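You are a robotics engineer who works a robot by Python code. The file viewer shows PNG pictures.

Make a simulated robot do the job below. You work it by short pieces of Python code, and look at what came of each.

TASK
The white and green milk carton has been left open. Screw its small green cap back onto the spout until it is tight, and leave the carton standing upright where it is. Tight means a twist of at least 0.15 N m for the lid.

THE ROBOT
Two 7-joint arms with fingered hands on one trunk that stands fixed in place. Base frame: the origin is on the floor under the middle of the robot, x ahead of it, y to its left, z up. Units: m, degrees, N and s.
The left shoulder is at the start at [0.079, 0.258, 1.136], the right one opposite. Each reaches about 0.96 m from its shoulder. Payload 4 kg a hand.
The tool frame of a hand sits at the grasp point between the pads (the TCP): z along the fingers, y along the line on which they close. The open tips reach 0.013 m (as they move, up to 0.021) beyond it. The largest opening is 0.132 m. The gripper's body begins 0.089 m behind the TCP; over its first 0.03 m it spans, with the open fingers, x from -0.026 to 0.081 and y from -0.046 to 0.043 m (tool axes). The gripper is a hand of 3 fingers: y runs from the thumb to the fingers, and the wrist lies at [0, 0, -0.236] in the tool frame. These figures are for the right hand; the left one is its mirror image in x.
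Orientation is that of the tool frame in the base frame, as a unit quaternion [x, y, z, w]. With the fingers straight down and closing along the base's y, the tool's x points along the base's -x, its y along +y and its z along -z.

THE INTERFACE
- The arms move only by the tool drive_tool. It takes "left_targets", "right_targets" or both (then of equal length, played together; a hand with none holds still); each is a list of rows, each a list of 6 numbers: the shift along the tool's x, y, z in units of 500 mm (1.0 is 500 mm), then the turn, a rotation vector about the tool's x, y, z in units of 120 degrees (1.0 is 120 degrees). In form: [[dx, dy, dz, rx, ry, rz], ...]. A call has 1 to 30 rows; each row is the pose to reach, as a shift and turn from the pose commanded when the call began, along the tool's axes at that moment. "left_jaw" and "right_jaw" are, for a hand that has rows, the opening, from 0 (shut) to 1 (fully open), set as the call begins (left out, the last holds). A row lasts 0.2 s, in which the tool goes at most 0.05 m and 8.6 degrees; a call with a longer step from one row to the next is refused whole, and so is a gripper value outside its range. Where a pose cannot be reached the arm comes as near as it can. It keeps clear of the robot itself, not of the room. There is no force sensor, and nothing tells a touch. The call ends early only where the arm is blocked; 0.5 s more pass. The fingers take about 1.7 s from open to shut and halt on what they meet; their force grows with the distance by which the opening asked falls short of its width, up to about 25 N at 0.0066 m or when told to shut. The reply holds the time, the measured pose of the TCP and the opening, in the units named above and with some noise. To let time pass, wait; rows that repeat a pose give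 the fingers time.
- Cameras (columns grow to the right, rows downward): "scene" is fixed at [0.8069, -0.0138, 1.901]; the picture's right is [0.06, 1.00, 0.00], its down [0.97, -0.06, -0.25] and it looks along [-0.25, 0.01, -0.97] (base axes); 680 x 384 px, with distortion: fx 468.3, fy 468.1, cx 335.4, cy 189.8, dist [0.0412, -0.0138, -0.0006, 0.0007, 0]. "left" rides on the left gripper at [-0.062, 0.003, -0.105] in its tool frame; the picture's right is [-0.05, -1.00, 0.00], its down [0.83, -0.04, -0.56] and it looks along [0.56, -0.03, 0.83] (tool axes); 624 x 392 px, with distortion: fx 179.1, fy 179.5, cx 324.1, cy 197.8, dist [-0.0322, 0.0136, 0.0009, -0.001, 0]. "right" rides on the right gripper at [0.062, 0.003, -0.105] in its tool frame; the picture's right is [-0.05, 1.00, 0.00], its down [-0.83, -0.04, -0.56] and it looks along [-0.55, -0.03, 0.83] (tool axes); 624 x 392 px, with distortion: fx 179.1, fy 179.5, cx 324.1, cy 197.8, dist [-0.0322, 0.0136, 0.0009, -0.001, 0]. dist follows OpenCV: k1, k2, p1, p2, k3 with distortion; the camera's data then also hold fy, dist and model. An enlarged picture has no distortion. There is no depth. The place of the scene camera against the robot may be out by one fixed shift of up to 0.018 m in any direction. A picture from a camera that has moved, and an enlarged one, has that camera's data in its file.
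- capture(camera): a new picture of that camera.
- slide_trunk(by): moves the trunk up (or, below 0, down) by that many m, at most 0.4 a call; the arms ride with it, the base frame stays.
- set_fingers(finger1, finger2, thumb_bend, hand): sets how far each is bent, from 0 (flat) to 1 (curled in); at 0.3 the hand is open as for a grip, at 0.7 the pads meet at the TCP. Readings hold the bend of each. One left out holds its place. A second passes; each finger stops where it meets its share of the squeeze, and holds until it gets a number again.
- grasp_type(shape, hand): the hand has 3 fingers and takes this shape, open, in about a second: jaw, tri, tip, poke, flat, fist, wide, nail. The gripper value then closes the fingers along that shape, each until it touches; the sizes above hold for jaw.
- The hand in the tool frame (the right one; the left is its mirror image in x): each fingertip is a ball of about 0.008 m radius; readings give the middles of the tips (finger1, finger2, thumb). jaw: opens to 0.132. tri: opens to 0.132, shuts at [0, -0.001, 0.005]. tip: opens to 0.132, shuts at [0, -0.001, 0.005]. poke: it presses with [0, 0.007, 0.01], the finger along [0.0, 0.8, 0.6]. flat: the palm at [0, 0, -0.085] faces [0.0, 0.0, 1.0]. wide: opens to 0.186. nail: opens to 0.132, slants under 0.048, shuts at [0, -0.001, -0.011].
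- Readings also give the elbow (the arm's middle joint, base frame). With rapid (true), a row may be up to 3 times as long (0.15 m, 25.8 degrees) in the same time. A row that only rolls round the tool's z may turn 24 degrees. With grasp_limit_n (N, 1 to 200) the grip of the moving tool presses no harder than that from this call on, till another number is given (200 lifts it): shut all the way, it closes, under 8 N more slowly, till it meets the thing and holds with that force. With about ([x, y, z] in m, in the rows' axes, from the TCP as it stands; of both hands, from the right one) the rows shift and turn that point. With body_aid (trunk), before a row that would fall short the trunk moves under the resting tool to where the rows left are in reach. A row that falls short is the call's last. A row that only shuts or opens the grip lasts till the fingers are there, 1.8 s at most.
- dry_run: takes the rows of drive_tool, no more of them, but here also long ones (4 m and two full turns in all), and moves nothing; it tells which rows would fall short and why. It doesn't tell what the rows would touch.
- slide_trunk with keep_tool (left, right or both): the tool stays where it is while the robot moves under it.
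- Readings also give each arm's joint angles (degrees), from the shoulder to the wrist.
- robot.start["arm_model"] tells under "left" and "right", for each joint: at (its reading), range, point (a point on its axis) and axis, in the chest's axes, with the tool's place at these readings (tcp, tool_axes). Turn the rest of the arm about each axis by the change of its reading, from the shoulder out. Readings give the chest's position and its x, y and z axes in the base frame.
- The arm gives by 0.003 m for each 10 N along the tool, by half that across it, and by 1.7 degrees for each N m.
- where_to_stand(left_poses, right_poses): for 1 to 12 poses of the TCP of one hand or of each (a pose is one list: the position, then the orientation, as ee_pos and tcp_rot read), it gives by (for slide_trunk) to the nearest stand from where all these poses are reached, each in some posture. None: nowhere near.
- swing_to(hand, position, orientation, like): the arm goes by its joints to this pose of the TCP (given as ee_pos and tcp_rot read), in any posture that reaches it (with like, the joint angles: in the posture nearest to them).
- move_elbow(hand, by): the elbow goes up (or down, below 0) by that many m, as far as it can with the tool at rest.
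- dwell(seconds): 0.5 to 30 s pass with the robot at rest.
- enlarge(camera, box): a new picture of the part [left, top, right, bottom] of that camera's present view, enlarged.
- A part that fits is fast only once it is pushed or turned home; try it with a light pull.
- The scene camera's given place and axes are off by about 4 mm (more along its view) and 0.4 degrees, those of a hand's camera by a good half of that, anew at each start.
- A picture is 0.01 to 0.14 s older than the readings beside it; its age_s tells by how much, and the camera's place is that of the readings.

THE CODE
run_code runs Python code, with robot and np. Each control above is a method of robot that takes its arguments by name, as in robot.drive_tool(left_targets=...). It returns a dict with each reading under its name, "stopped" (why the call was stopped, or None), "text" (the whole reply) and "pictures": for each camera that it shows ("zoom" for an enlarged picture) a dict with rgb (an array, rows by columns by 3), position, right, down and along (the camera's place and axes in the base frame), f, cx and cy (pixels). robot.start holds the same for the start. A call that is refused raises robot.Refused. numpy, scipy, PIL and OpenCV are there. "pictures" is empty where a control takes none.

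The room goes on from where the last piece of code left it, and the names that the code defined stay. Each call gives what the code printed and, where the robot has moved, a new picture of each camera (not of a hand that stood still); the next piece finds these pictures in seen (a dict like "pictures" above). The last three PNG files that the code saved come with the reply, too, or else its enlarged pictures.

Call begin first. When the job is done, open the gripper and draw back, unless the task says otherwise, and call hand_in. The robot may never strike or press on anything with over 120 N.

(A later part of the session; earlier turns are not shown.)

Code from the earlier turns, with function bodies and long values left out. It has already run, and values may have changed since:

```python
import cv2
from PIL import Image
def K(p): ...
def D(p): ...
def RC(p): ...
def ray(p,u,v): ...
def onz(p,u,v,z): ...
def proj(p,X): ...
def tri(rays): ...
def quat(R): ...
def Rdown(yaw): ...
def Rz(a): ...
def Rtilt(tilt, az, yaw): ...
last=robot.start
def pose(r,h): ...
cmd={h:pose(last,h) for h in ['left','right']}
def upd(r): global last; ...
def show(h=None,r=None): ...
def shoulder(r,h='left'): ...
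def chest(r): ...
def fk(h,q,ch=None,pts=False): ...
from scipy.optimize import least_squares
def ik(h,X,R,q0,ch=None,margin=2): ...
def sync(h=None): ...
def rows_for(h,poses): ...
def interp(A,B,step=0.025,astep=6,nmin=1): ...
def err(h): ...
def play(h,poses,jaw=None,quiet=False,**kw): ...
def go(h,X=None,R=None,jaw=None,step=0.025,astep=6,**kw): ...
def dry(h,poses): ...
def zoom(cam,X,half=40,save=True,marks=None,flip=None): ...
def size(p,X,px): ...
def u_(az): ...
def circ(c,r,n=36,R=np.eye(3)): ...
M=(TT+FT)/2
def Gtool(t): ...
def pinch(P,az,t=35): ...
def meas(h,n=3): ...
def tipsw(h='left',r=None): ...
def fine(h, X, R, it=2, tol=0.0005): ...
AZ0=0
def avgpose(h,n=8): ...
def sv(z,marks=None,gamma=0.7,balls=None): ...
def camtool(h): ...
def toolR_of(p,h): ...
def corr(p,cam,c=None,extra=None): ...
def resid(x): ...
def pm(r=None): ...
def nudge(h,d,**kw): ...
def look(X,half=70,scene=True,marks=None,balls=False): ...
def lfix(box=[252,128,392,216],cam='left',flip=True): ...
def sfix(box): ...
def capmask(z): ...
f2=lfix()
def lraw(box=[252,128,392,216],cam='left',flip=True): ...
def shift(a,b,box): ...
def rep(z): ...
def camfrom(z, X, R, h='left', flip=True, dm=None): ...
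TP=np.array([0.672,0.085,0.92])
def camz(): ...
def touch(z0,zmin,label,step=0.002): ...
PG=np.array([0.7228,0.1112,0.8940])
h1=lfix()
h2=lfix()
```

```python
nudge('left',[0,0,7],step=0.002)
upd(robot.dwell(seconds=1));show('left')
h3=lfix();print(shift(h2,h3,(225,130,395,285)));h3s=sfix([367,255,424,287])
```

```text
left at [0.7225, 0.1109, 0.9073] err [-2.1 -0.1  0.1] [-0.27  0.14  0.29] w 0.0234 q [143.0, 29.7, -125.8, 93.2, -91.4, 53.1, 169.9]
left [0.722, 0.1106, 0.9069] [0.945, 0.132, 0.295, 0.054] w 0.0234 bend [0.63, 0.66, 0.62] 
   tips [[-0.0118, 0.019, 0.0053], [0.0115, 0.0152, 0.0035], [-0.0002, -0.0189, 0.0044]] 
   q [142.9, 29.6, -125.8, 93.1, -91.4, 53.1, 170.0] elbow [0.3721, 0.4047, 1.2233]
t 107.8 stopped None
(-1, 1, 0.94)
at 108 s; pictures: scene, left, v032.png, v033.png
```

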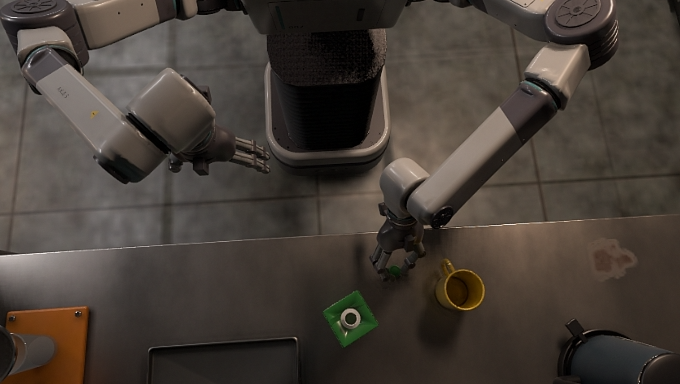

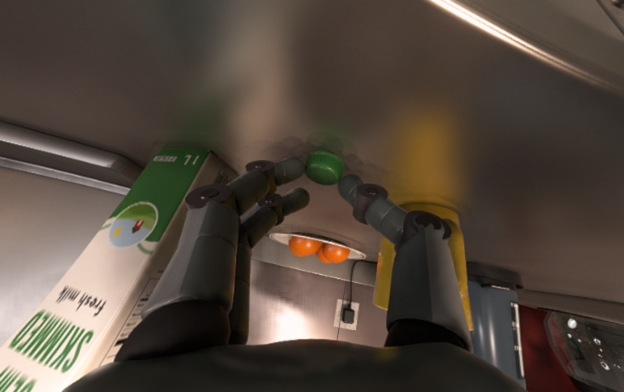

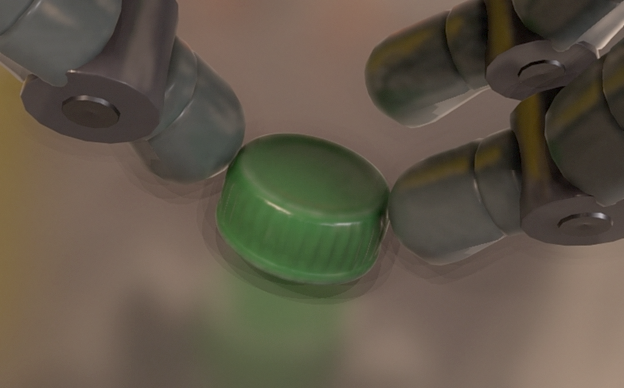

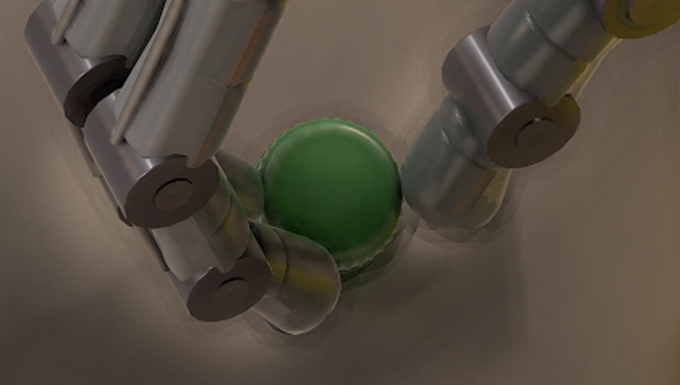

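```python
upd(robot.dwell(seconds=10))
h4=lraw();print(shift(h3,h4,(225,130,395,285)),capmask(h3),capmask(h4))
nudge('left',[-10,0,0],step=0.005,quiet=True);nudge('left',[10,0,0],step=0.005,quiet=True)
upd(robot.dwell(seconds=10))
h5=lfix();print(shift(h3,h5,(225,130,395,285)),capmask(h5));show('left')
```

```text
(0, 0, 1.0) (array([  218,   150,   165,   135, 12775], dtype=int32), array([295.2, 226. ])) (array([  218,   150,   170,   135, 13281], dtype=int32), array([295.6, 224.8]))
(0, 0, 1.0) (array([  218,   149,   170,   136, 12727], dtype=int32), array([295.6, 226.2]))
left [0.7209, 0.1111, 0.9064] [0.945, 0.131, 0.295, 0.054] w 0.0234 bend [0.63, 0.66, 0.62] 
   tips [[-0.0118, 0.019, 0.0053], [0.0115, 0.0152, 0.0035], [-0.0002, -0.0189, 0.0044]] 
   q [142.8, 29.8, -125.5, 93.2, -91.6, 53.3, 170.1] elbow [0.371, 0.4042, 1.2234]
t 129.6 stopped None
at 130 s; pictures: scene, v034.png
```

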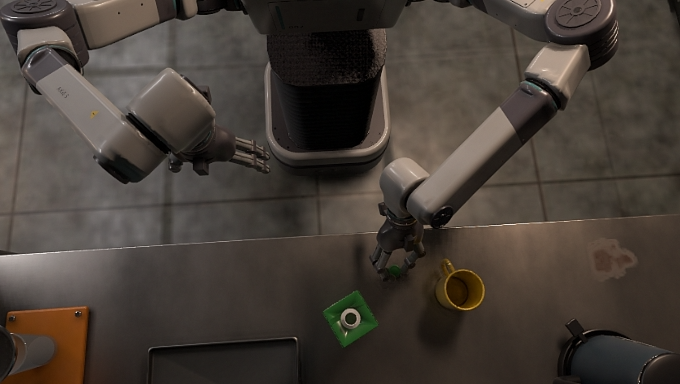

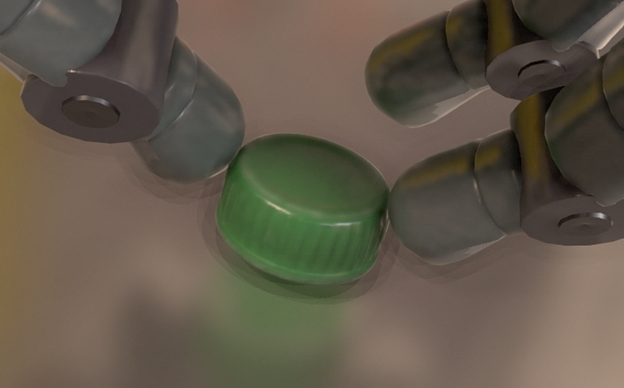

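```python
PC=cmd['left'][0]+cmd['left'][1]@M
go('left',*pinch([PC[0],PC[1],0.97],0),step=0.01)
go('left',*pinch([0.735,0.11,1.06],-10),step=0.015)
go('left',*pinch([0.745,0.085,1.16],-25),step=0.015)
h6=lraw();print(shift(h3,h6,(225,130,395,285)))
AZC=27.2
CC=np.array([0.8085,0.0015,0.98])
def Rside(az,pitch=0):
    z=u_(az)*np.cos(np.radians(pitch))+np.array([0,0,-np.sin(np.radians(pitch))]);y=np.array([np.sin(np.radians(az)),-np.cos(np.radians(az)),0]);return np.array([np.cross(y,z),y,z]).T
print(Rside(AZC))
for back in [0,0.1,0.15]:
  for q0 in [[144.4, 40.9, -94.4, 80.5, -63.0, 60, -45],[60,20,-30,80,0,0,0]]:
    q,ep,er=ik('right',CC-back*u_(AZC),Rside(AZC),np.array(q0,float));print(back,np.round(q),round(ep,1),round(er,1),np.round(fk('right',q,pts=True)[2][3],3))
```

```text
left at [0.7228, 0.111, 0.9756] err [-1.8  0.  -1.6] [-0.23  0.13  0.18] w 0.0234 q [146.3, 31.1, -121.2, 90.6, -86.1, 59.4, 163.7]
left at [0.7344, 0.1104, 1.0664] err [-3.2 -0.1 -0.8] [0.1  0.45 0.12] w 0.0234 q [147.0, 33.1, -114.4, 82.3, -77.0, 64.3, 142.4]
left at [0.7461, 0.0831, 1.165] err [-1.5 -1.7 -2.2] [ 0.01  0.09 -0.15] w 0.0234 q [146.8, 28.3, -107.0, 66.7, -65.8, 71.4, 118.1]
(225, 34, 0.43)
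[[-0.          0.45709793  0.88941637]
 [ 0.         -0.88941637  0.45709793]
 [ 1.          0.          0.        ]]
0 [  62.   21.  -35.   95. -162.   31.  -68.] 0.0 0.0 [ 0.354 -0.362  0.846]
0 [ 42. -21. -15. 100.   7. -41.  73.] 0.0 0.0 [ 0.27  -0.129  0.789]
0.1 [  50.   31.  -29.  116. -162.   37.  -64.] 0.0 0.0 [ 0.293 -0.419  0.822]
0.1 [ 29. -17. -18. 121.   7. -49.  73.] 0.0 0.0 [ 0.205 -0.15   0.752]
0.15 [  44.   37.  -26.  125. -162.   39.  -60.] 0.0 0.0 [ 0.261 -0.452  0.824]
0.15 [ 22. -19. -18. 130.   9. -53.  68.] 0.0 0.0 [ 0.167 -0.138  0.747]
at 135 s; pictures: scene, left, 254_zoom.png
```

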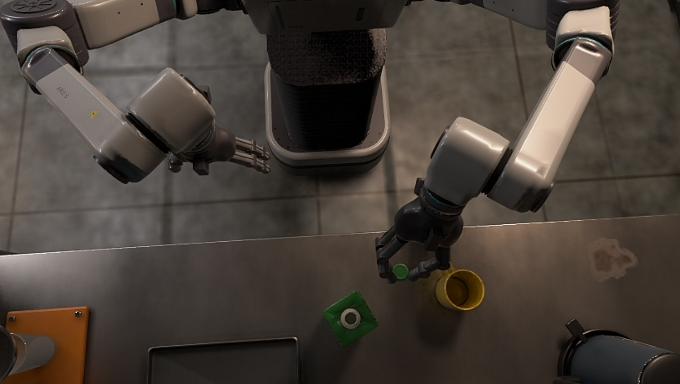

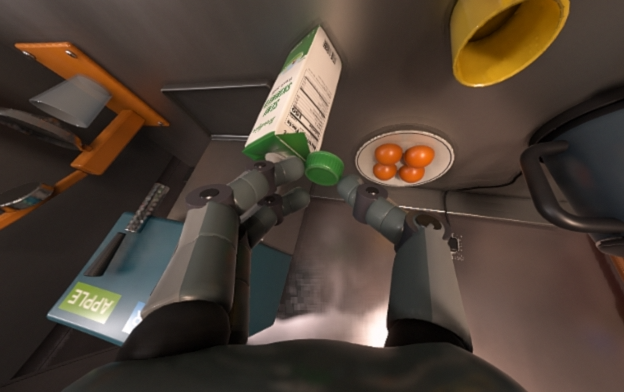

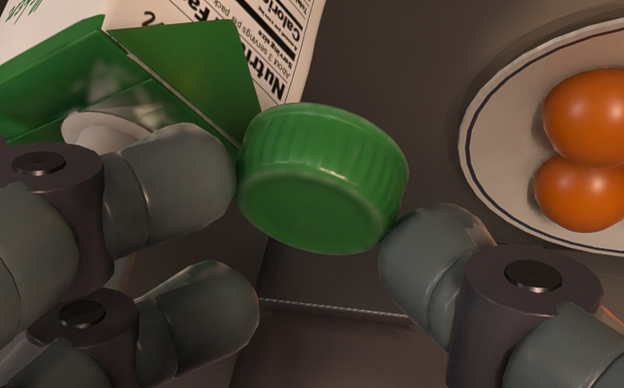

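```python
sync('right')
PITCH=15
RS=Rside(AZC,PITCH)
Xp=np.array([0.60,-0.16,1.10])
R1=Rtilt(50,AZC,AZC)
ps=interp(cmd['right'],(Xp,R1))
ps2=[(Xp,R1@Rz(-a)) for a in np.arange(12,181,12)]
ps3=interp(ps2[-1],(CC-0.14*RS[:,2],RS))
print(np.round(ps2[-1][1],2))
allp=ps+ps2
q=np.array(last['right_joint angles'])
for i,(X,R) in enumerate(ps+ps2+ps3+interp(ps3[-1],(CC,RS))):
    q,ep,er=ik('right',X,R,q)
    if i%3==0: print(i,np.round(q),round(ep,1),np.round(fk('right',q,pts=True)[2][3],3))
print(dry('right',ps+ps2[::2]))
```

```text
[[ 0.57  0.46  0.68]
 [ 0.29 -0.89  0.35]
 [ 0.77 -0.   -0.64]]
0 [144.  43. -94.  84. -65. 111. 133.] 0.0 [ 0.33  -0.465  1.221]
3 [143.  50. -91.  95. -73.  97. 128.] 0.0 [ 0.31  -0.496  1.204]
6 [141.  57. -89. 106. -81.  82. 124.] 0.0 [ 0.287 -0.527  1.177]
9 [137.  65. -89. 116. -90.  64. 120.] 0.0 [ 0.261 -0.553  1.145]
12 [137.  65. -89. 116. -90.  64.  84.] 0.0 [ 0.261 -0.553  1.145]
15 [136.  65. -89. 116. -90.  64.  48.] 0.0 [ 0.261 -0.553  1.144]
18 [136.  65. -89. 116. -90.  64.  12.] 0.0 [ 0.261 -0.553  1.144]
21 [136.  65. -89. 116. -90.  64. -24.] 0.0 [ 0.261 -0.553  1.144]
24 [136.  65. -88. 116. -90.  64. -60.] 0.0 [ 0.261 -0.553  1.144]
27 [ 131.   62.  -91.  119. -108.   51.  -48.] 0.0 [ 0.285 -0.542  1.135]
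30 [ 122.   55.  -91.  120. -134.   44.  -29.] 0.0 [ 0.323 -0.52   1.115]
33 [ 116.   47.  -90.  111. -146.   42.  -23.] 0.0 [ 0.365 -0.483  1.098]
36 [ 114.   37.  -91.   97. -147.   37.  -24.] 0.0 [ 0.4   -0.438  1.09 ]
right hand would fall short: row 17, 18 (row 17: joint 1, 3, 7 at its end (1 is at the shoulder); short by 0.001 m and 110.0 degrees; another posture of the arm reaches the last pose; with body_aid the robot looks for a place from which the rows are in reach)
right fingertips at the last pose, as now bent (base frame): [[0.643, -0.221, 1.108], [0.63, -0.228, 1.09], [0.567, -0.093, 1.099]]
at 135 s; pictures: scene
```

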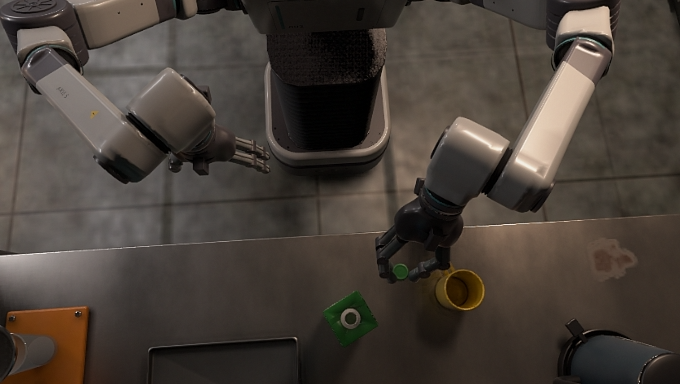

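```python
ok=play('right',ps) and play('right',ps2[:8]) and play('right',ps2[8:])
if ok: ok=play('right',ps3)
show()
```

```text
right at [0.599, -0.1602, 1.1009] err [-1.  -0.2  0.9] [-0.25  0.03  0.13] w 0.1318 q [137.6, 65.5, -89.2, 116.9, -89.1, 64.5, 119.6]
right at [0.5994, -0.1602, 1.1018] err [-0.6 -0.2  1.8] [-0.2  -0.02  0.25] w 0.1318 q [134.6, 65.6, -86.6, 116.9, -90.2, 65.0, 23.4]
right at [0.6005, -0.1608, 1.1021] err [ 0.5 -0.8  2.1] [-0.15  0.05  0.18] w 0.1318 q [139.7, 65.3, -91.0, 116.6, -88.4, 64.1, -60.5]
right at [0.6868, -0.0607, 1.0196] err [-1.4 -0.4  3.4] [-0.13  0.12  0.3 ] w 0.1318 q [121.1, 53.1, -91.7, 120.6, -142.7, 43.9, -21.9]
left [0.7448, 0.0839, 1.1653] [0.951, -0.079, 0.277, 0.116] w 0.0234 bend [0.63, 0.66, 0.62] 
   tips [[-0.0118, 0.019, 0.0053], [0.0115, 0.0152, 0.0035], [-0.0002, -0.0189, 0.0044]] 
   q [147.4, 28.2, -107.7, 66.7, -65.2, 71.1, 118.0] elbow [0.3582, 0.3919, 1.2542]
right [0.6868, -0.0607, 1.0196] [0.771, 0.189, 0.59, -0.144] w 0.1318 bend [0.3, 0.3, 0.3] 
   tips [[0.0126, 0.0748, 0.0058], [-0.0124, 0.0742, 0.0053], [-0.0002, -0.0741, 0.0038]] 
   q [121.1, 53.1, -91.7, 120.6, -142.7, 43.9, -21.9] elbow [0.3325, -0.5097, 1.1131]
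t 144.4 stopped None
at 144 s; pictures: scene, right
```

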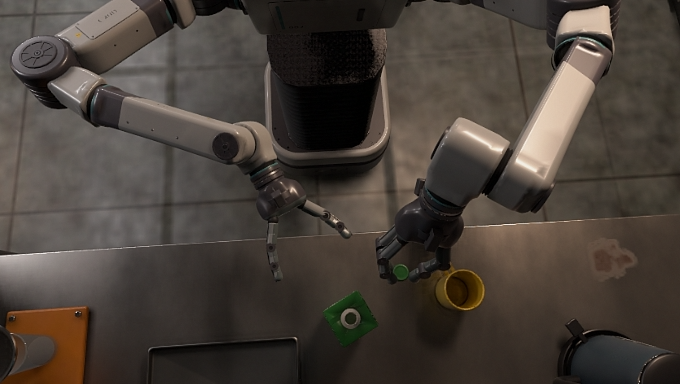

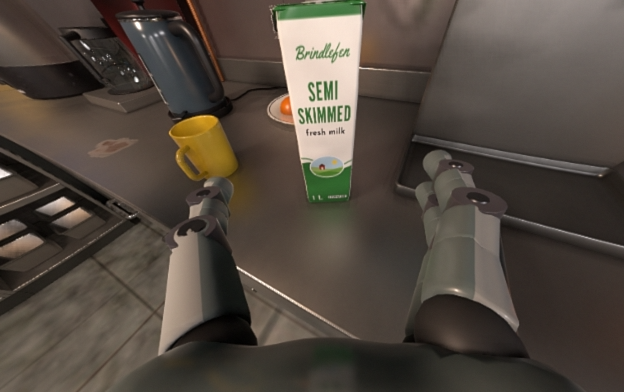

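```python
CC=np.array([0.8085,0.0015,0.965])
GR=CC-0.006*RS[:,2]
go('right',GR-0.08*RS[:,2],RS,jaw=0.8,step=0.015)
go('right',GR,RS,step=0.012)
print(tipsw('right'))
k0=sfix([293,281,407,345])
```

```text
right at [0.7345, -0.0376, 0.9892] err [-0.1 -1.1  1.9] [-0.04  0.05  0.2 ] w 0.1038 q [115.9, 45.9, -92.4, 111.2, -148.5, 40.9, -20.1]
right at [0.8039, -0.0016, 0.9675] err [ 0.6 -0.5  0.9] [-0.07  0.2   0.19] w 0.1043 q [114.1, 34.8, -93.7, 94.7, -149.0, 35.0, -21.5]
[[ 0.83979003 -0.05159807  0.97718497]
 [ 0.83438698 -0.05438519  0.95407028]
 [ 0.77982597  0.05429147  0.96634908]]
at 148 s; pictures: scene, right, v035.png
```

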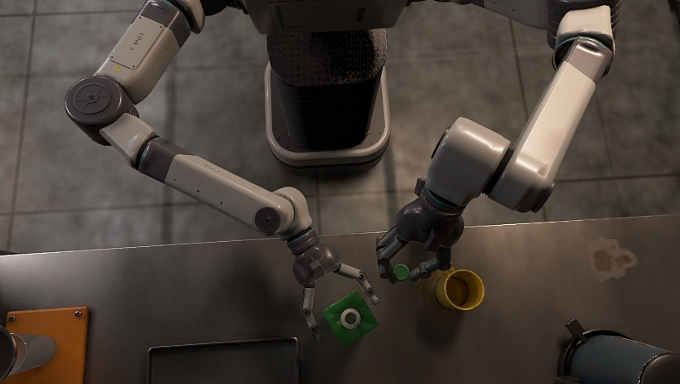

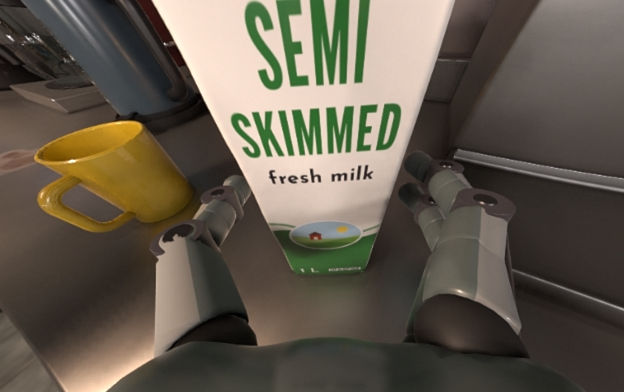

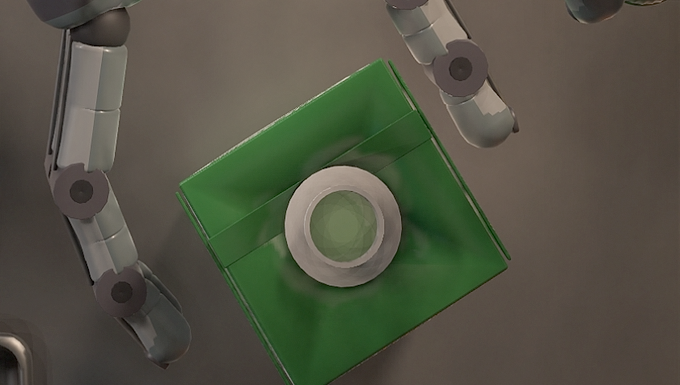

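```python
GR=GR-0.002*RS[:,1]
go('right',GR,RS)
go('right',jaw=0.6)
go('right',jaw=0.0,grasp_limit_n=7)
upd(robot.dwell(seconds=1))
go('right',jaw=0.0,grasp_limit_n=12)
upd(robot.dwell(seconds=1))
show()
k1=sfix([293,281,407,345]);print(shift(k0,k1,(280,160,405,290)),shift(k0,k1,(175,165,240,230)))
```

```text
right at [0.8029, -0.0013, 0.9675] err [ 0.5 -1.9  0.9] [-0.1   0.03  0.29] w 0.1043 q [114.0, 34.7, -93.6, 94.9, -149.2, 35.3, -21.3]
right at [0.8028, -0.0016, 0.9677] err [ 0.4 -2.2  1.1] [-0.1   0.03  0.29] w 0.0782 q [114.0, 34.8, -93.6, 94.9, -149.2, 35.3, -21.3]
right at [0.8042, 0.0002, 0.9677] err [ 1.8 -0.4  1.1] [-0.1   0.03  0.29] w 0.0639 q [114.0, 34.8, -93.6, 94.9, -149.2, 35.3, -21.3]
right at [0.8042, 0.0003, 0.9677] err [ 1.8 -0.3  1.1] [-0.04  0.05  0.2 ] w 0.0628 q [114.0, 34.7, -93.6, 94.9, -149.3, 35.4, -21.3]
left [0.7464, 0.0842, 1.166] [0.951, -0.078, 0.277, 0.115] w 0.0234 bend [0.63, 0.66, 0.62] 
   tips [[-0.0118, 0.019, 0.0053], [0.0115, 0.0152, 0.0035], [-0.0002, -0.0189, 0.0044]] 
   q [147.3, 28.3, -107.7, 66.8, -65.2, 71.1, 118.1] elbow [0.3576, 0.3945, 1.2552]
right [0.8042, 0.0003, 0.9677] [0.771, 0.189, 0.591, -0.144] w 0.0628 bend [0.51, 0.51, 0.51] 
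   tips [[0.0116, 0.0386, 0.0042], [-0.0119, 0.04, 0.0051], [-0.0001, -0.0417, 0.004]] 
   q [114.0, 34.8, -93.6, 94.9, -149.2, 35.3, -21.3] elbow [0.403, -0.4261, 1.0928]
t 154.1 stopped None
(0, 0, 1.0) (1, -1, 0.99)
at 154 s; pictures: scene, right, v036.png
```

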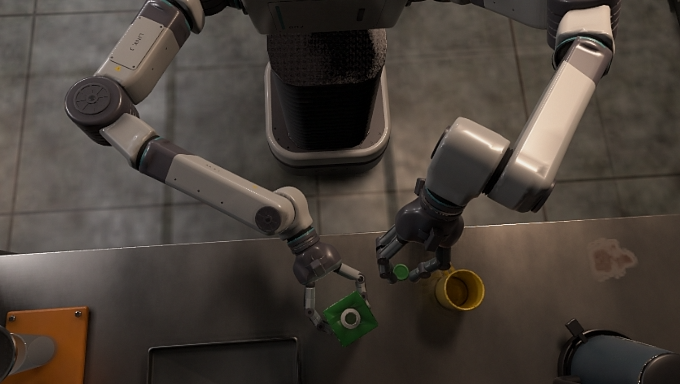

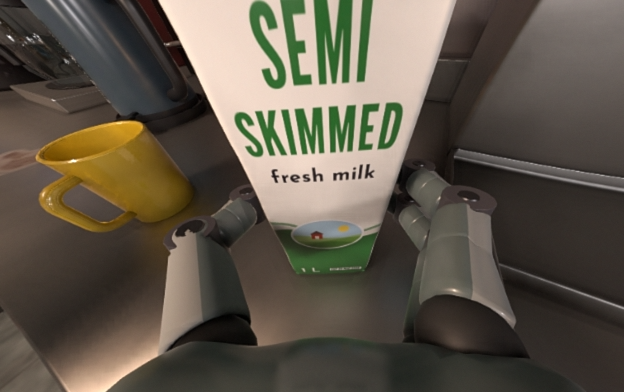

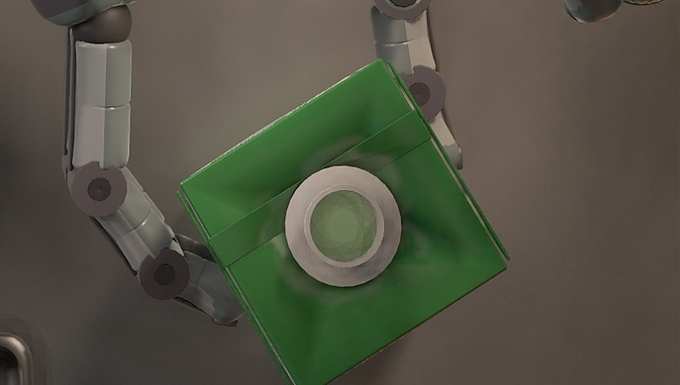

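```python
SB=[321,302,378,335]
ref=sfix(SB)
SPX=np.array([0.8085,0.0015])
AZ=10
ps=interp(cmd['left'],pinch([SPX[0]+0.002,SPX[1],1.155],AZ),step=0.012,astep=4)
ps+=interp(ps[-1],pinch([SPX[0]+0.002,SPX[1],1.138],AZ),step=0.005)
print(dry('left',ps))
play('left',ps)
print(pm())
m1=lfix([252,110,392,198]);m1s=sfix(SB)
```

```text
every row is in reach
left fingertips at the last pose, as now bent (base frame): [[0.812, -0.019, 1.137], [0.828, -0.005, 1.15], [0.806, 0.022, 1.137]]
left at [0.8105, 0.0039, 1.1443] err [-2.2  1.  -0.9] [-0.04  0.34  0.13] w 0.0234 q [144.0, -1.9, -117.0, 35.4, -70.4, 78.5, 149.1]
[0.80823797 0.00252044 1.1371472 ]
at 158 s; pictures: scene, left, v037.png, v038.png, v039.png
```

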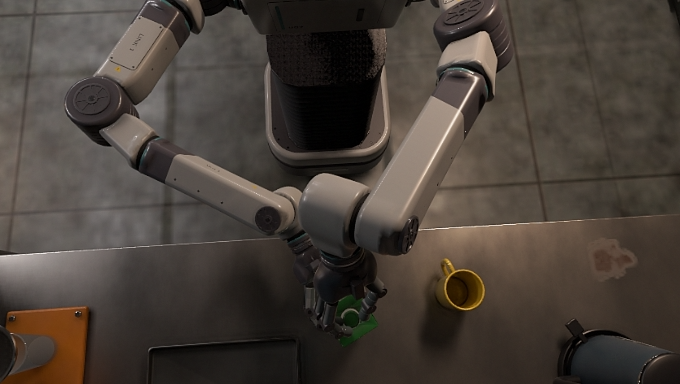

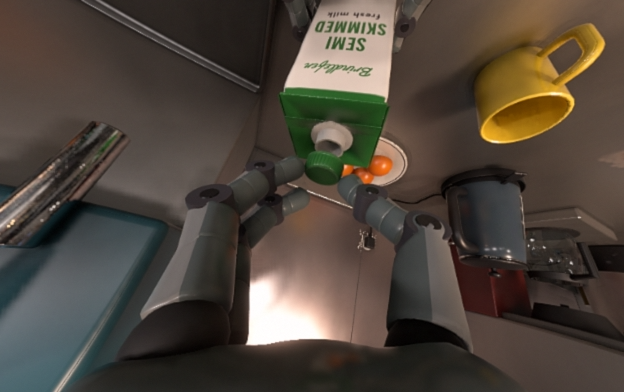

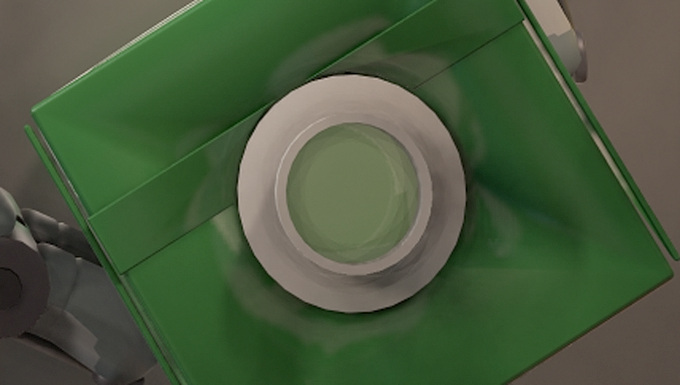

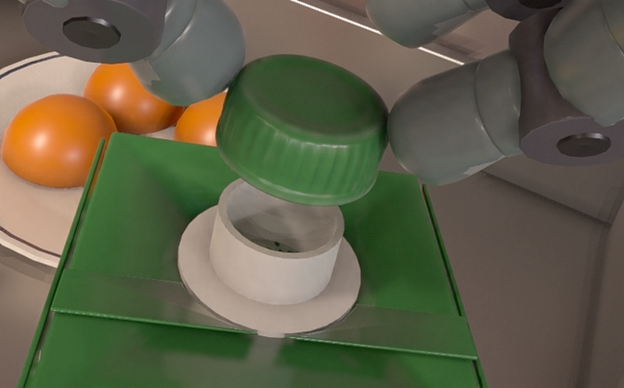

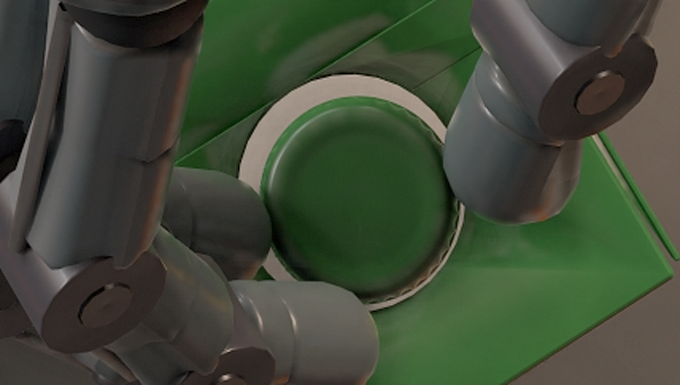

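```python
nudge('left',[-0.6,-0.6,-9],step=0.003)
print(pm())
m2=lfix([252,110,392,198]);m2s=sfix(SB)
```

```text
left at [0.8097, 0.0026, 1.136] err [-2.4  0.3 -0.2] [0.34 0.3  0.13] w 0.0234 q [144.0, -1.1, -117.2, 37.7, -70.8, 77.6, 150.4]
[0.80744252 0.00126774 1.1288368 ]
at 159 s; pictures: scene, left, v040.png, v041.png
```

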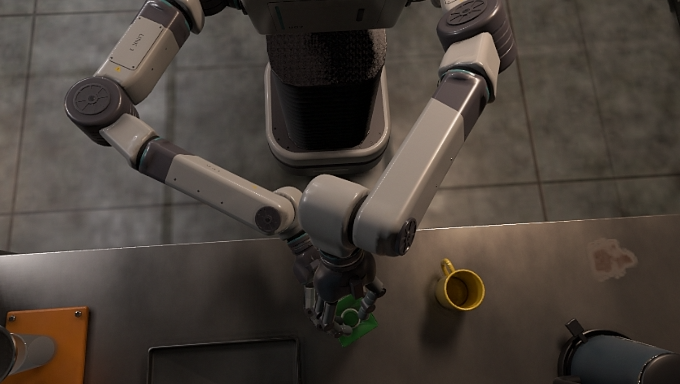

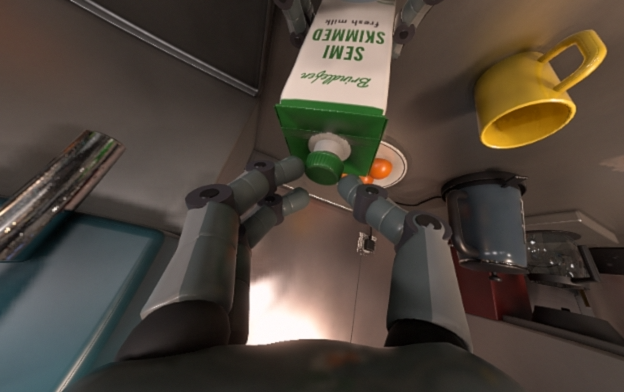

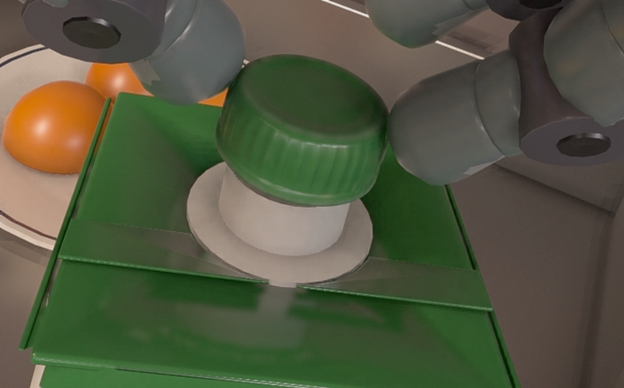

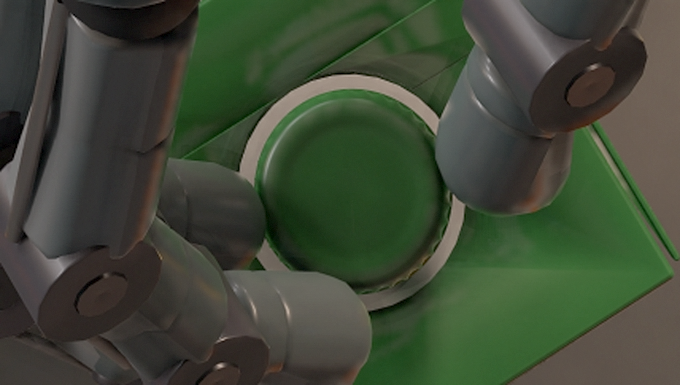

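```python
HB=[252,110,392,198]
prev=m2
def track(z,zp):
    return 'flange',shift(zp,z,(200,235,370,300)),'cap',shift(m2,z,(235,70,375,170))
nudge('left',[0.3,0,0],quiet=True)
for i in range(4):
    nudge('left',[0,0,-1.5],quiet=True)
    z=lraw(HB);print(round((cmd['left'][0]+cmd['left'][1]@M)[2],4),np.round(pm(),4),track(z,prev));prev=z
    if abs(shift(m2,z,(235,70,375,170))[1])>3: break
sv(z);m3=z;m3s=sfix(SB)
```

```text
1.1275 [0.8094 0.0016 1.1258] ('flange', (-3, -9, 1.0), 'cap', (0, 0, 1.0))
1.126 [0.8083 0.0017 1.1248] ('flange', (6, -4, 1.0), 'cap', (0, 0, 1.0))
1.1245 [0.8073 0.0025 1.1224] ('flange', (3, -12, 0.99), 'cap', (0, 0, 1.0))
1.123 [0.8083 0.0037 1.1227] ('flange', (6, -6, 0.99), 'cap', (1, 0, 0.99))
at 162 s; pictures: scene, left, v042.png, v043.png
```

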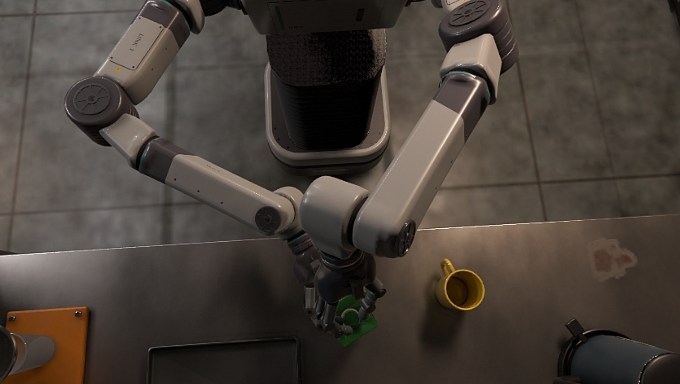

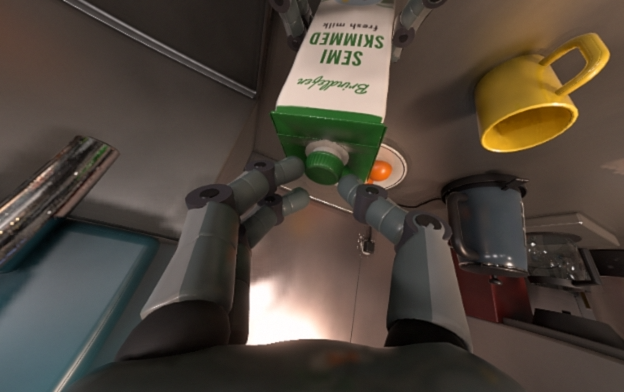

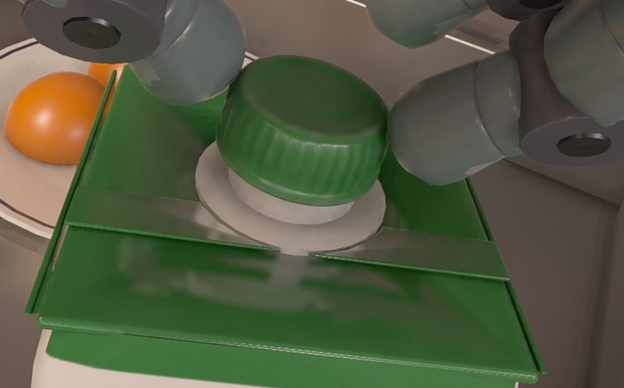

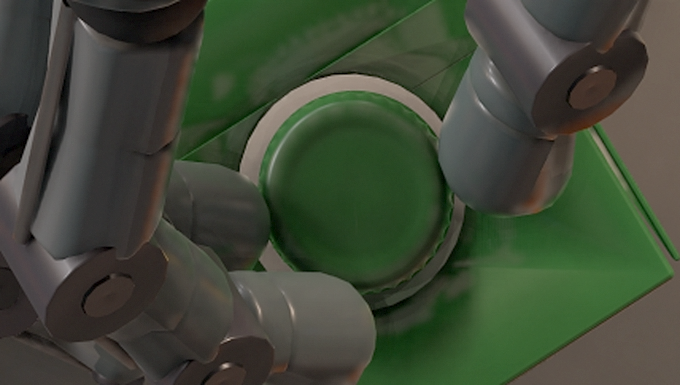

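```python
def track(z,zp):
    return 'carton',shift(zp,z,(70,200,480,300)),'cap',shift(m2,z,(235,70,375,170))
nudge('left',[0.0,-0.6,0],quiet=True);prev=lraw(HB)
for i in range(4):
    nudge('left',[0,0,-1.0],quiet=True)
    z=lraw(HB);print(round((cmd['left'][0]+cmd['left'][1]@M)[2],4),np.round(pm(),4),track(z,prev));prev=z
    if abs(shift(m2,z,(235,70,375,170))[1])>3: break
sv(z);m4=z;m4s=sfix(SB)
```

```text
1.122 [0.8084 0.002  1.1198] ('carton', (2, -7, 0.98), 'cap', (0, -3, 0.96))
1.121 [8.0670e-01 1.0000e-03 1.1197e+00] ('carton', (-3, -2, 1.0), 'cap', (-3, -6, 0.96))
at 163 s; pictures: scene, v044.png, v045.png
```

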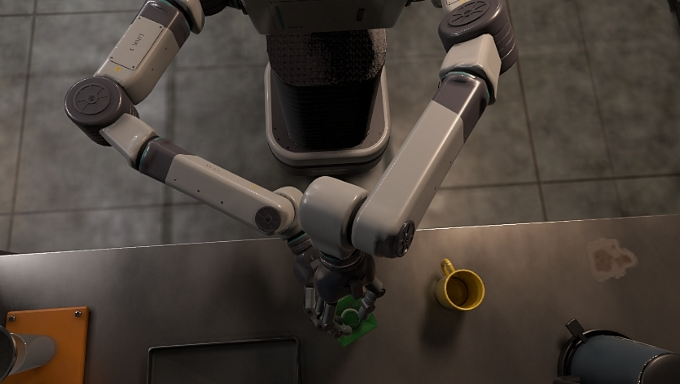

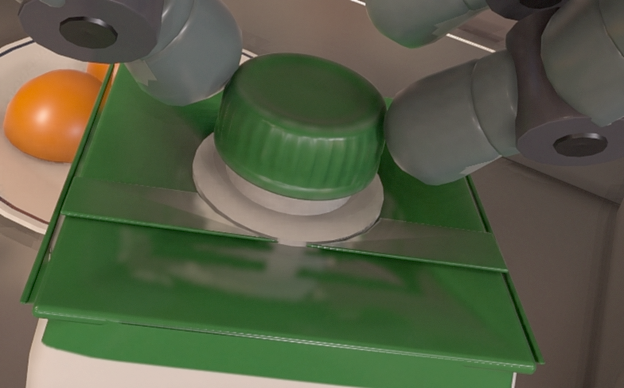

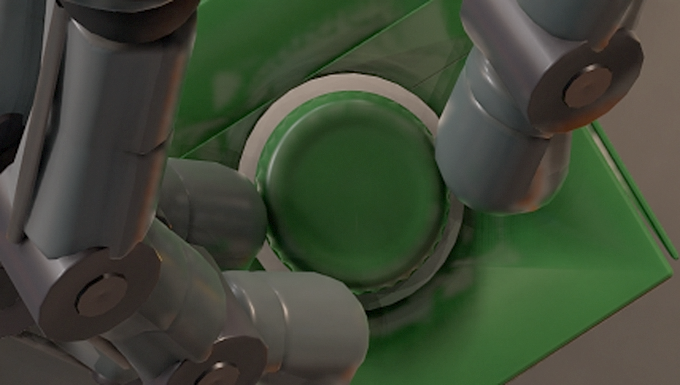

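```python
HB6=[272,130,376,195]
def fitcirc(z,pts,r,P0):
    # centre of a level circle of radius r through picture points
    def f(P): return [ (np.linalg.norm(onz(z,u,v,P[2])[:2]-P[:2])-r)*1000 for u,v in pts]
    s=least_squares(f,P0,x_scale=0.001);return s.x,np.round(s.fun,2)
n1=lfix(HB6)
X,R=pose(last,'left');n1c=camfrom(n1,X,R)
big=cv2.resize((255*(n1['rgb']/255.)**0.7).astype(np.uint8),None,fx=2,fy=2,interpolation=cv2.INTER_CUBIC);Image.fromarray(big).save('big.png')
```

```text
at 163 s; pictures: v046.png, big.png
```

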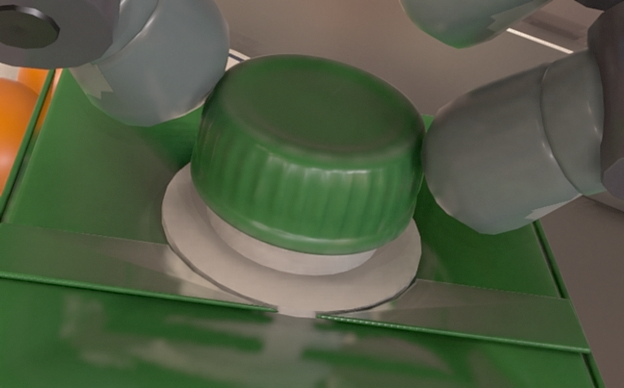

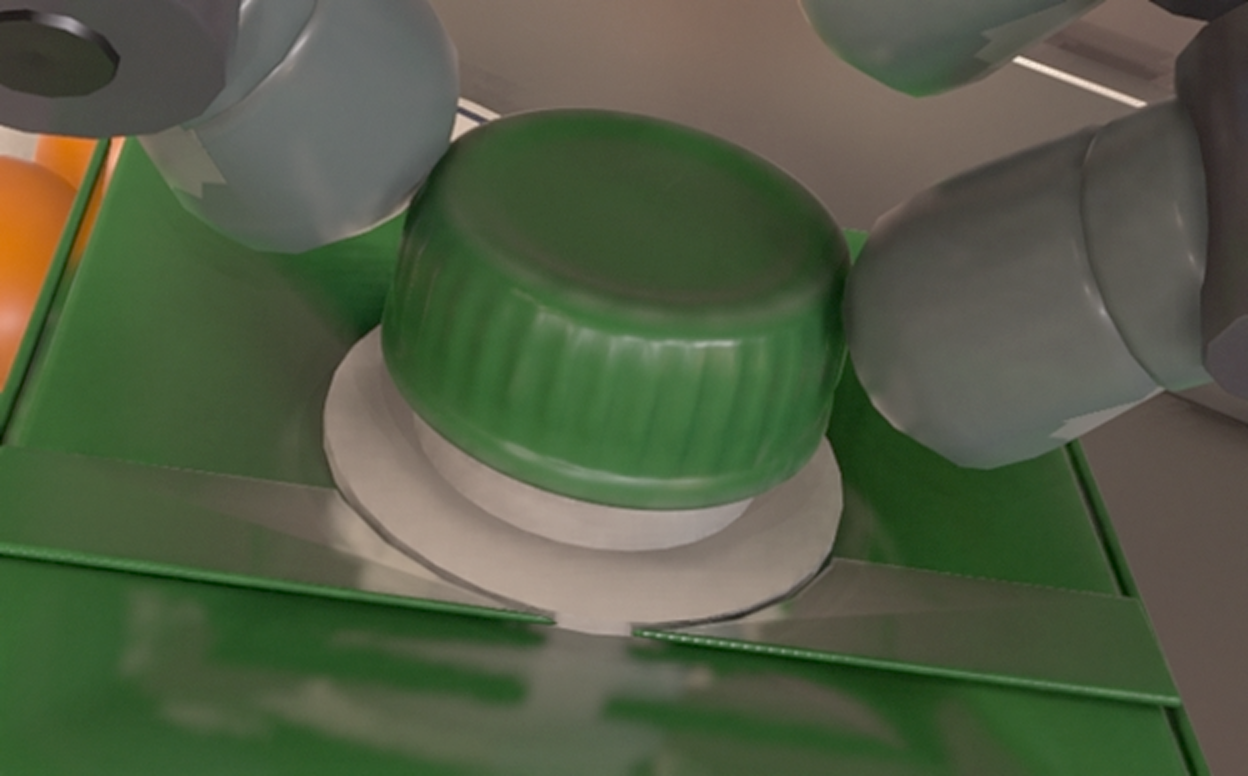

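```python
fl_pts=np.array([(380,327),(340,365),(323,425),(340,490),(420,560),(600,633),(780,596),(835,545),(842,495),(828,440)])/2
Pf,res=fitcirc(n1c,fl_pts,0.01625,np.array([0.808,0.002,1.10]));print(Pf,res)
nb=np.array([(420,440),(480,508),(560,543),(640,550),(710,533),(750,503)])/2
print([round(float(np.linalg.norm(onz(n1c,u,v,Pf[2])[:2]-Pf[:2]))*1000,1) for u,v in nb])
cb=np.array([(383,350),(410,412),(480,462),(560,495),(660,510),(750,498),(810,460),(830,415)])/2
Pb,res=fitcirc(n1c,cb,0.0137,Pf+[0,0,0.004]);print((Pb-Pf)*1000,res)
n1b=dict(n1c,rgb=cv2.resize(n1['rgb'],None,fx=2,fy=2,interpolation=cv2.INTER_CUBIC),f=n1c['f']*2,cx=n1c['cx']*2+.5,cy=n1c['cy']*2+.5)
sv(n1b,np.r_[circ(Pf,0.01625,72),circ(Pf+[0,0,0.0052],0.0137,72),circ(Pf+[0,0,0.0157],0.0125,72)])
```

```text
[0.80841444 0.0013623  1.10202911] [ 0.06 -0.05 -0.11  0.16 -0.29  0.43 -0.24 -0.01 -0.13  0.16]
[10.4, 9.9, 9.8, 9.7, 10.0, 10.6]
[-0.25869733 -0.15050728  6.36589592] [-0.13  0.21 -0.04 -0.02 -0.02 -0.   -0.04  0.06]
at 163 s; pictures: v047.png
```

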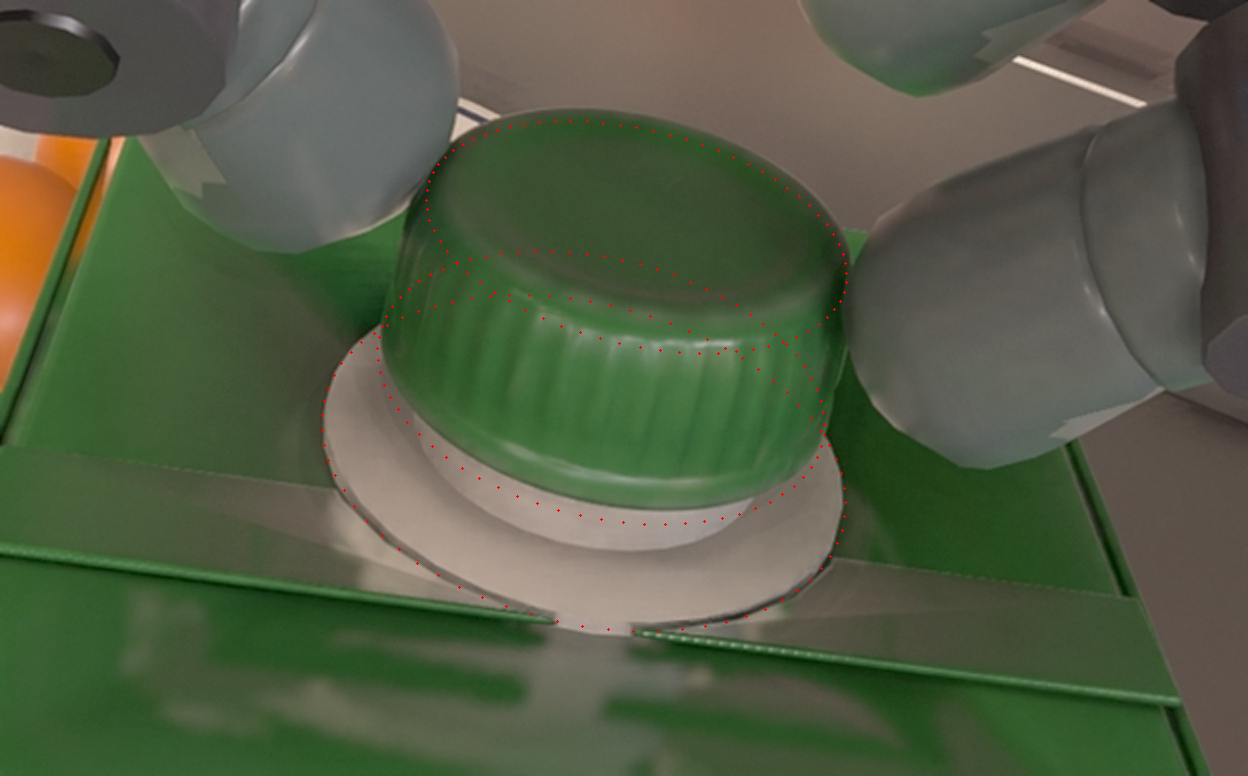

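```python
def cp(): return cmd['left'][0]+cmd['left'][1]@M
def turn(az0,az1,dz=0,dxy=(0,0),astep=3,t=35,**kw):
    P=cp();n=int(np.ceil(abs(az1-az0)/astep))
    return play('left',[pinch(P+np.r_[dxy,dz]/1000*i/n,az0+(az1-az0)*i/n,t) for i in range(1,n+1)],quiet=True,**kw)
def sraw(box=SB): return corr(robot.enlarge(camera='scene',box=box)['pictures']['zoom'],'scene')
def montage(zs,name,cols=2,gamma=0.7):
    ims=[cv2.resize((255*(z['rgb']/255.)**gamma).astype(np.uint8),(624,384)) for z in zs]
    while len(ims)%cols: ims.append(np.zeros_like(ims[0]))
    Image.fromarray(np.vstack([np.hstack(ims[i:i+cols]) for i in range(0,len(ims),cols)])).save(name)
go('left',jaw=0.12,grasp_limit_n=10)
zs=[lraw(HB6),sraw()]
az=10
for i in range(2):
    turn(az,az-15,dz=-0.15);az-=15
    zs+=[lraw(HB6),sraw()]
    print(az,np.round(cp(),4),np.round(pm(),4),last['left_gripper_width'],last['left_bend'],'carton',shift(ref,zs[-1],(600,215,678,330)))
montage(zs,'mont.png')
```

```text
left at [0.8087, 0.0027, 1.1269] err [-3.7  1.  -1.3] [0.11 0.36 0.06] w 0.0194 q [143.7, -0.6, -117.3, 39.1, -71.2, 76.9, 151.3]
-5 [8.1020e-01 3.0000e-04 1.1208e+00] [0.8075 0.0015 1.12  ] 0.0192 [0.64, 0.7, 0.64] carton (-8, 5, 0.85)
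-20 [8.1020e-01 3.0000e-04 1.1207e+00] [0.8074 0.0019 1.1199] 0.0192 [0.64, 0.7, 0.64] carton (-339, 49, 0.59)
at 167 s; pictures: scene, left, mont.png
```

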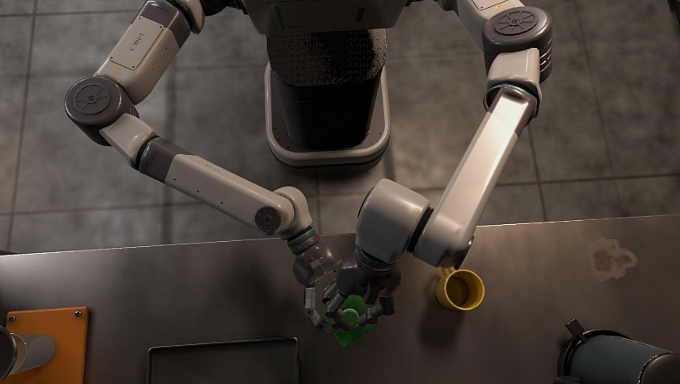

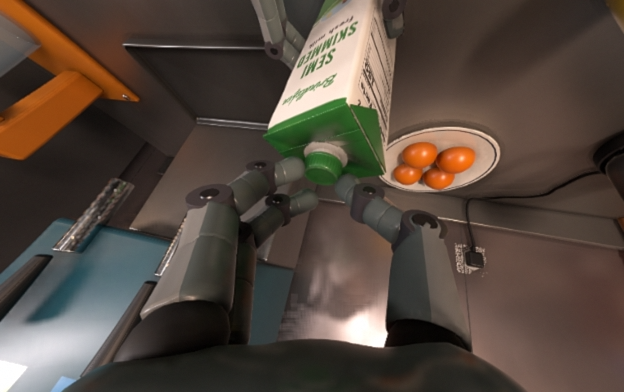

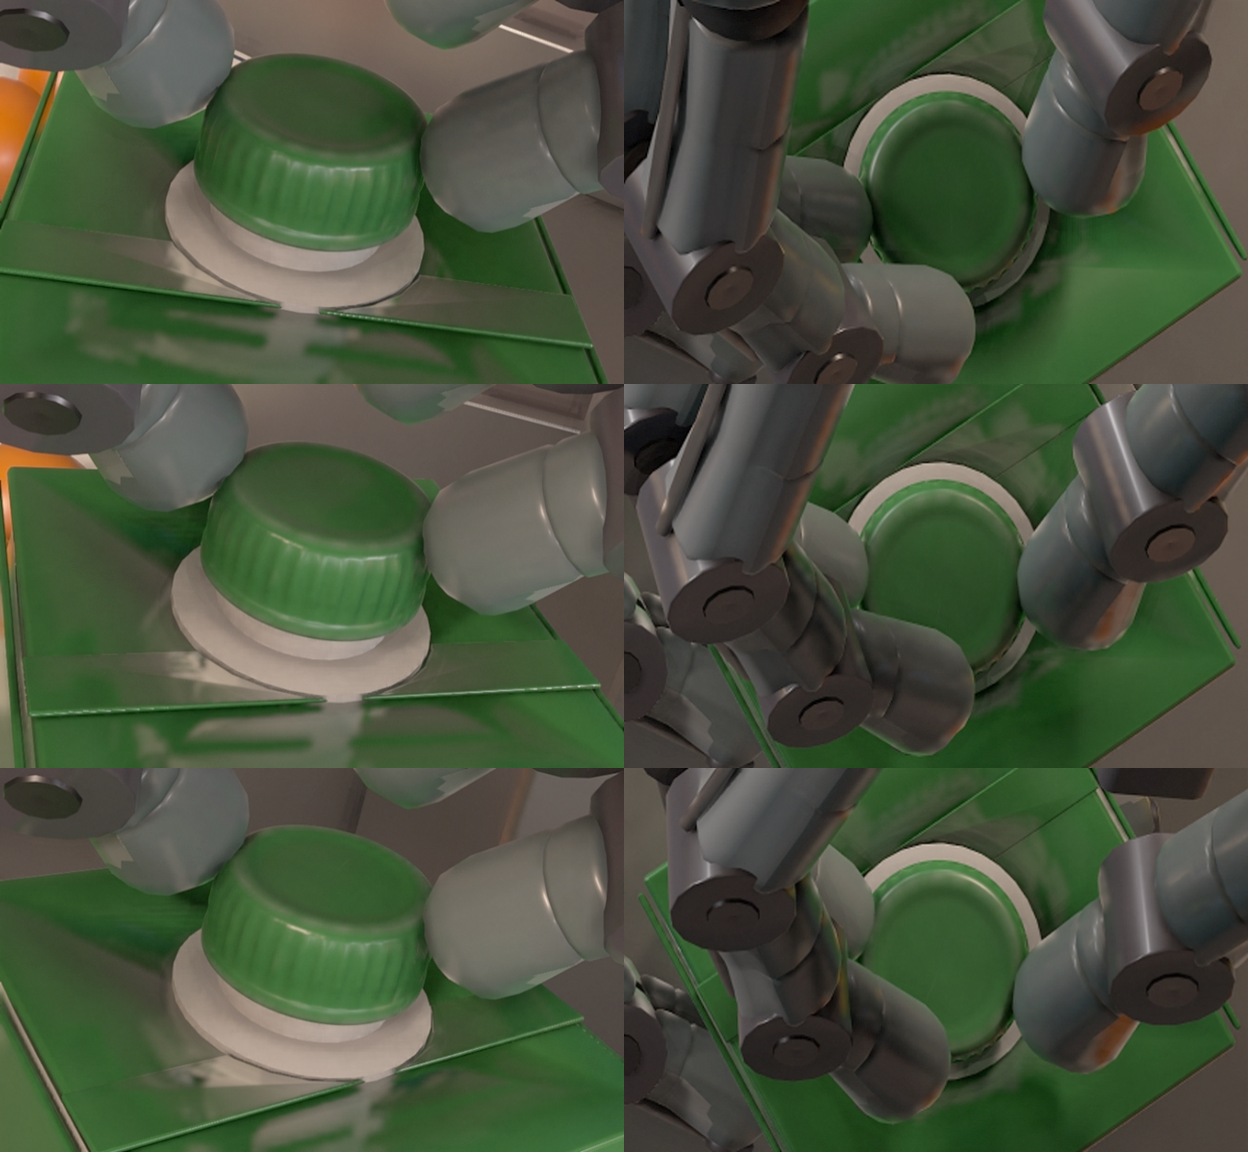

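```python
zs=[]
for i in range(2):
    turn(az,az-15,dz=-0.15,dxy=(0,0.2));az-=15
    zs+=[lraw(HB6),sraw()]
    print(az,np.round(cp(),4),np.round(pm(),4),last['left_gripper_width'],last['left_bend'],last['left_joint angles'])
montage(zs,'mont.png')
```

```text
-35 [8.1020e-01 5.0000e-04 1.1205e+00] [0.8069 0.0034 1.1202] 0.0192 [0.64, 0.7, 0.64] [135.8, 12.8, -103.1, 44.6, -62.8, 70.0, 102.5]
-50 [8.1020e-01 7.0000e-04 1.1204e+00] [0.8078 0.0029 1.1195] 0.0192 [0.63, 0.7, 0.64] [131.6, 11.4, -98.4, 37.0, -57.7, 74.8, 82.1]
at 170 s; pictures: scene, left, mont.png
```

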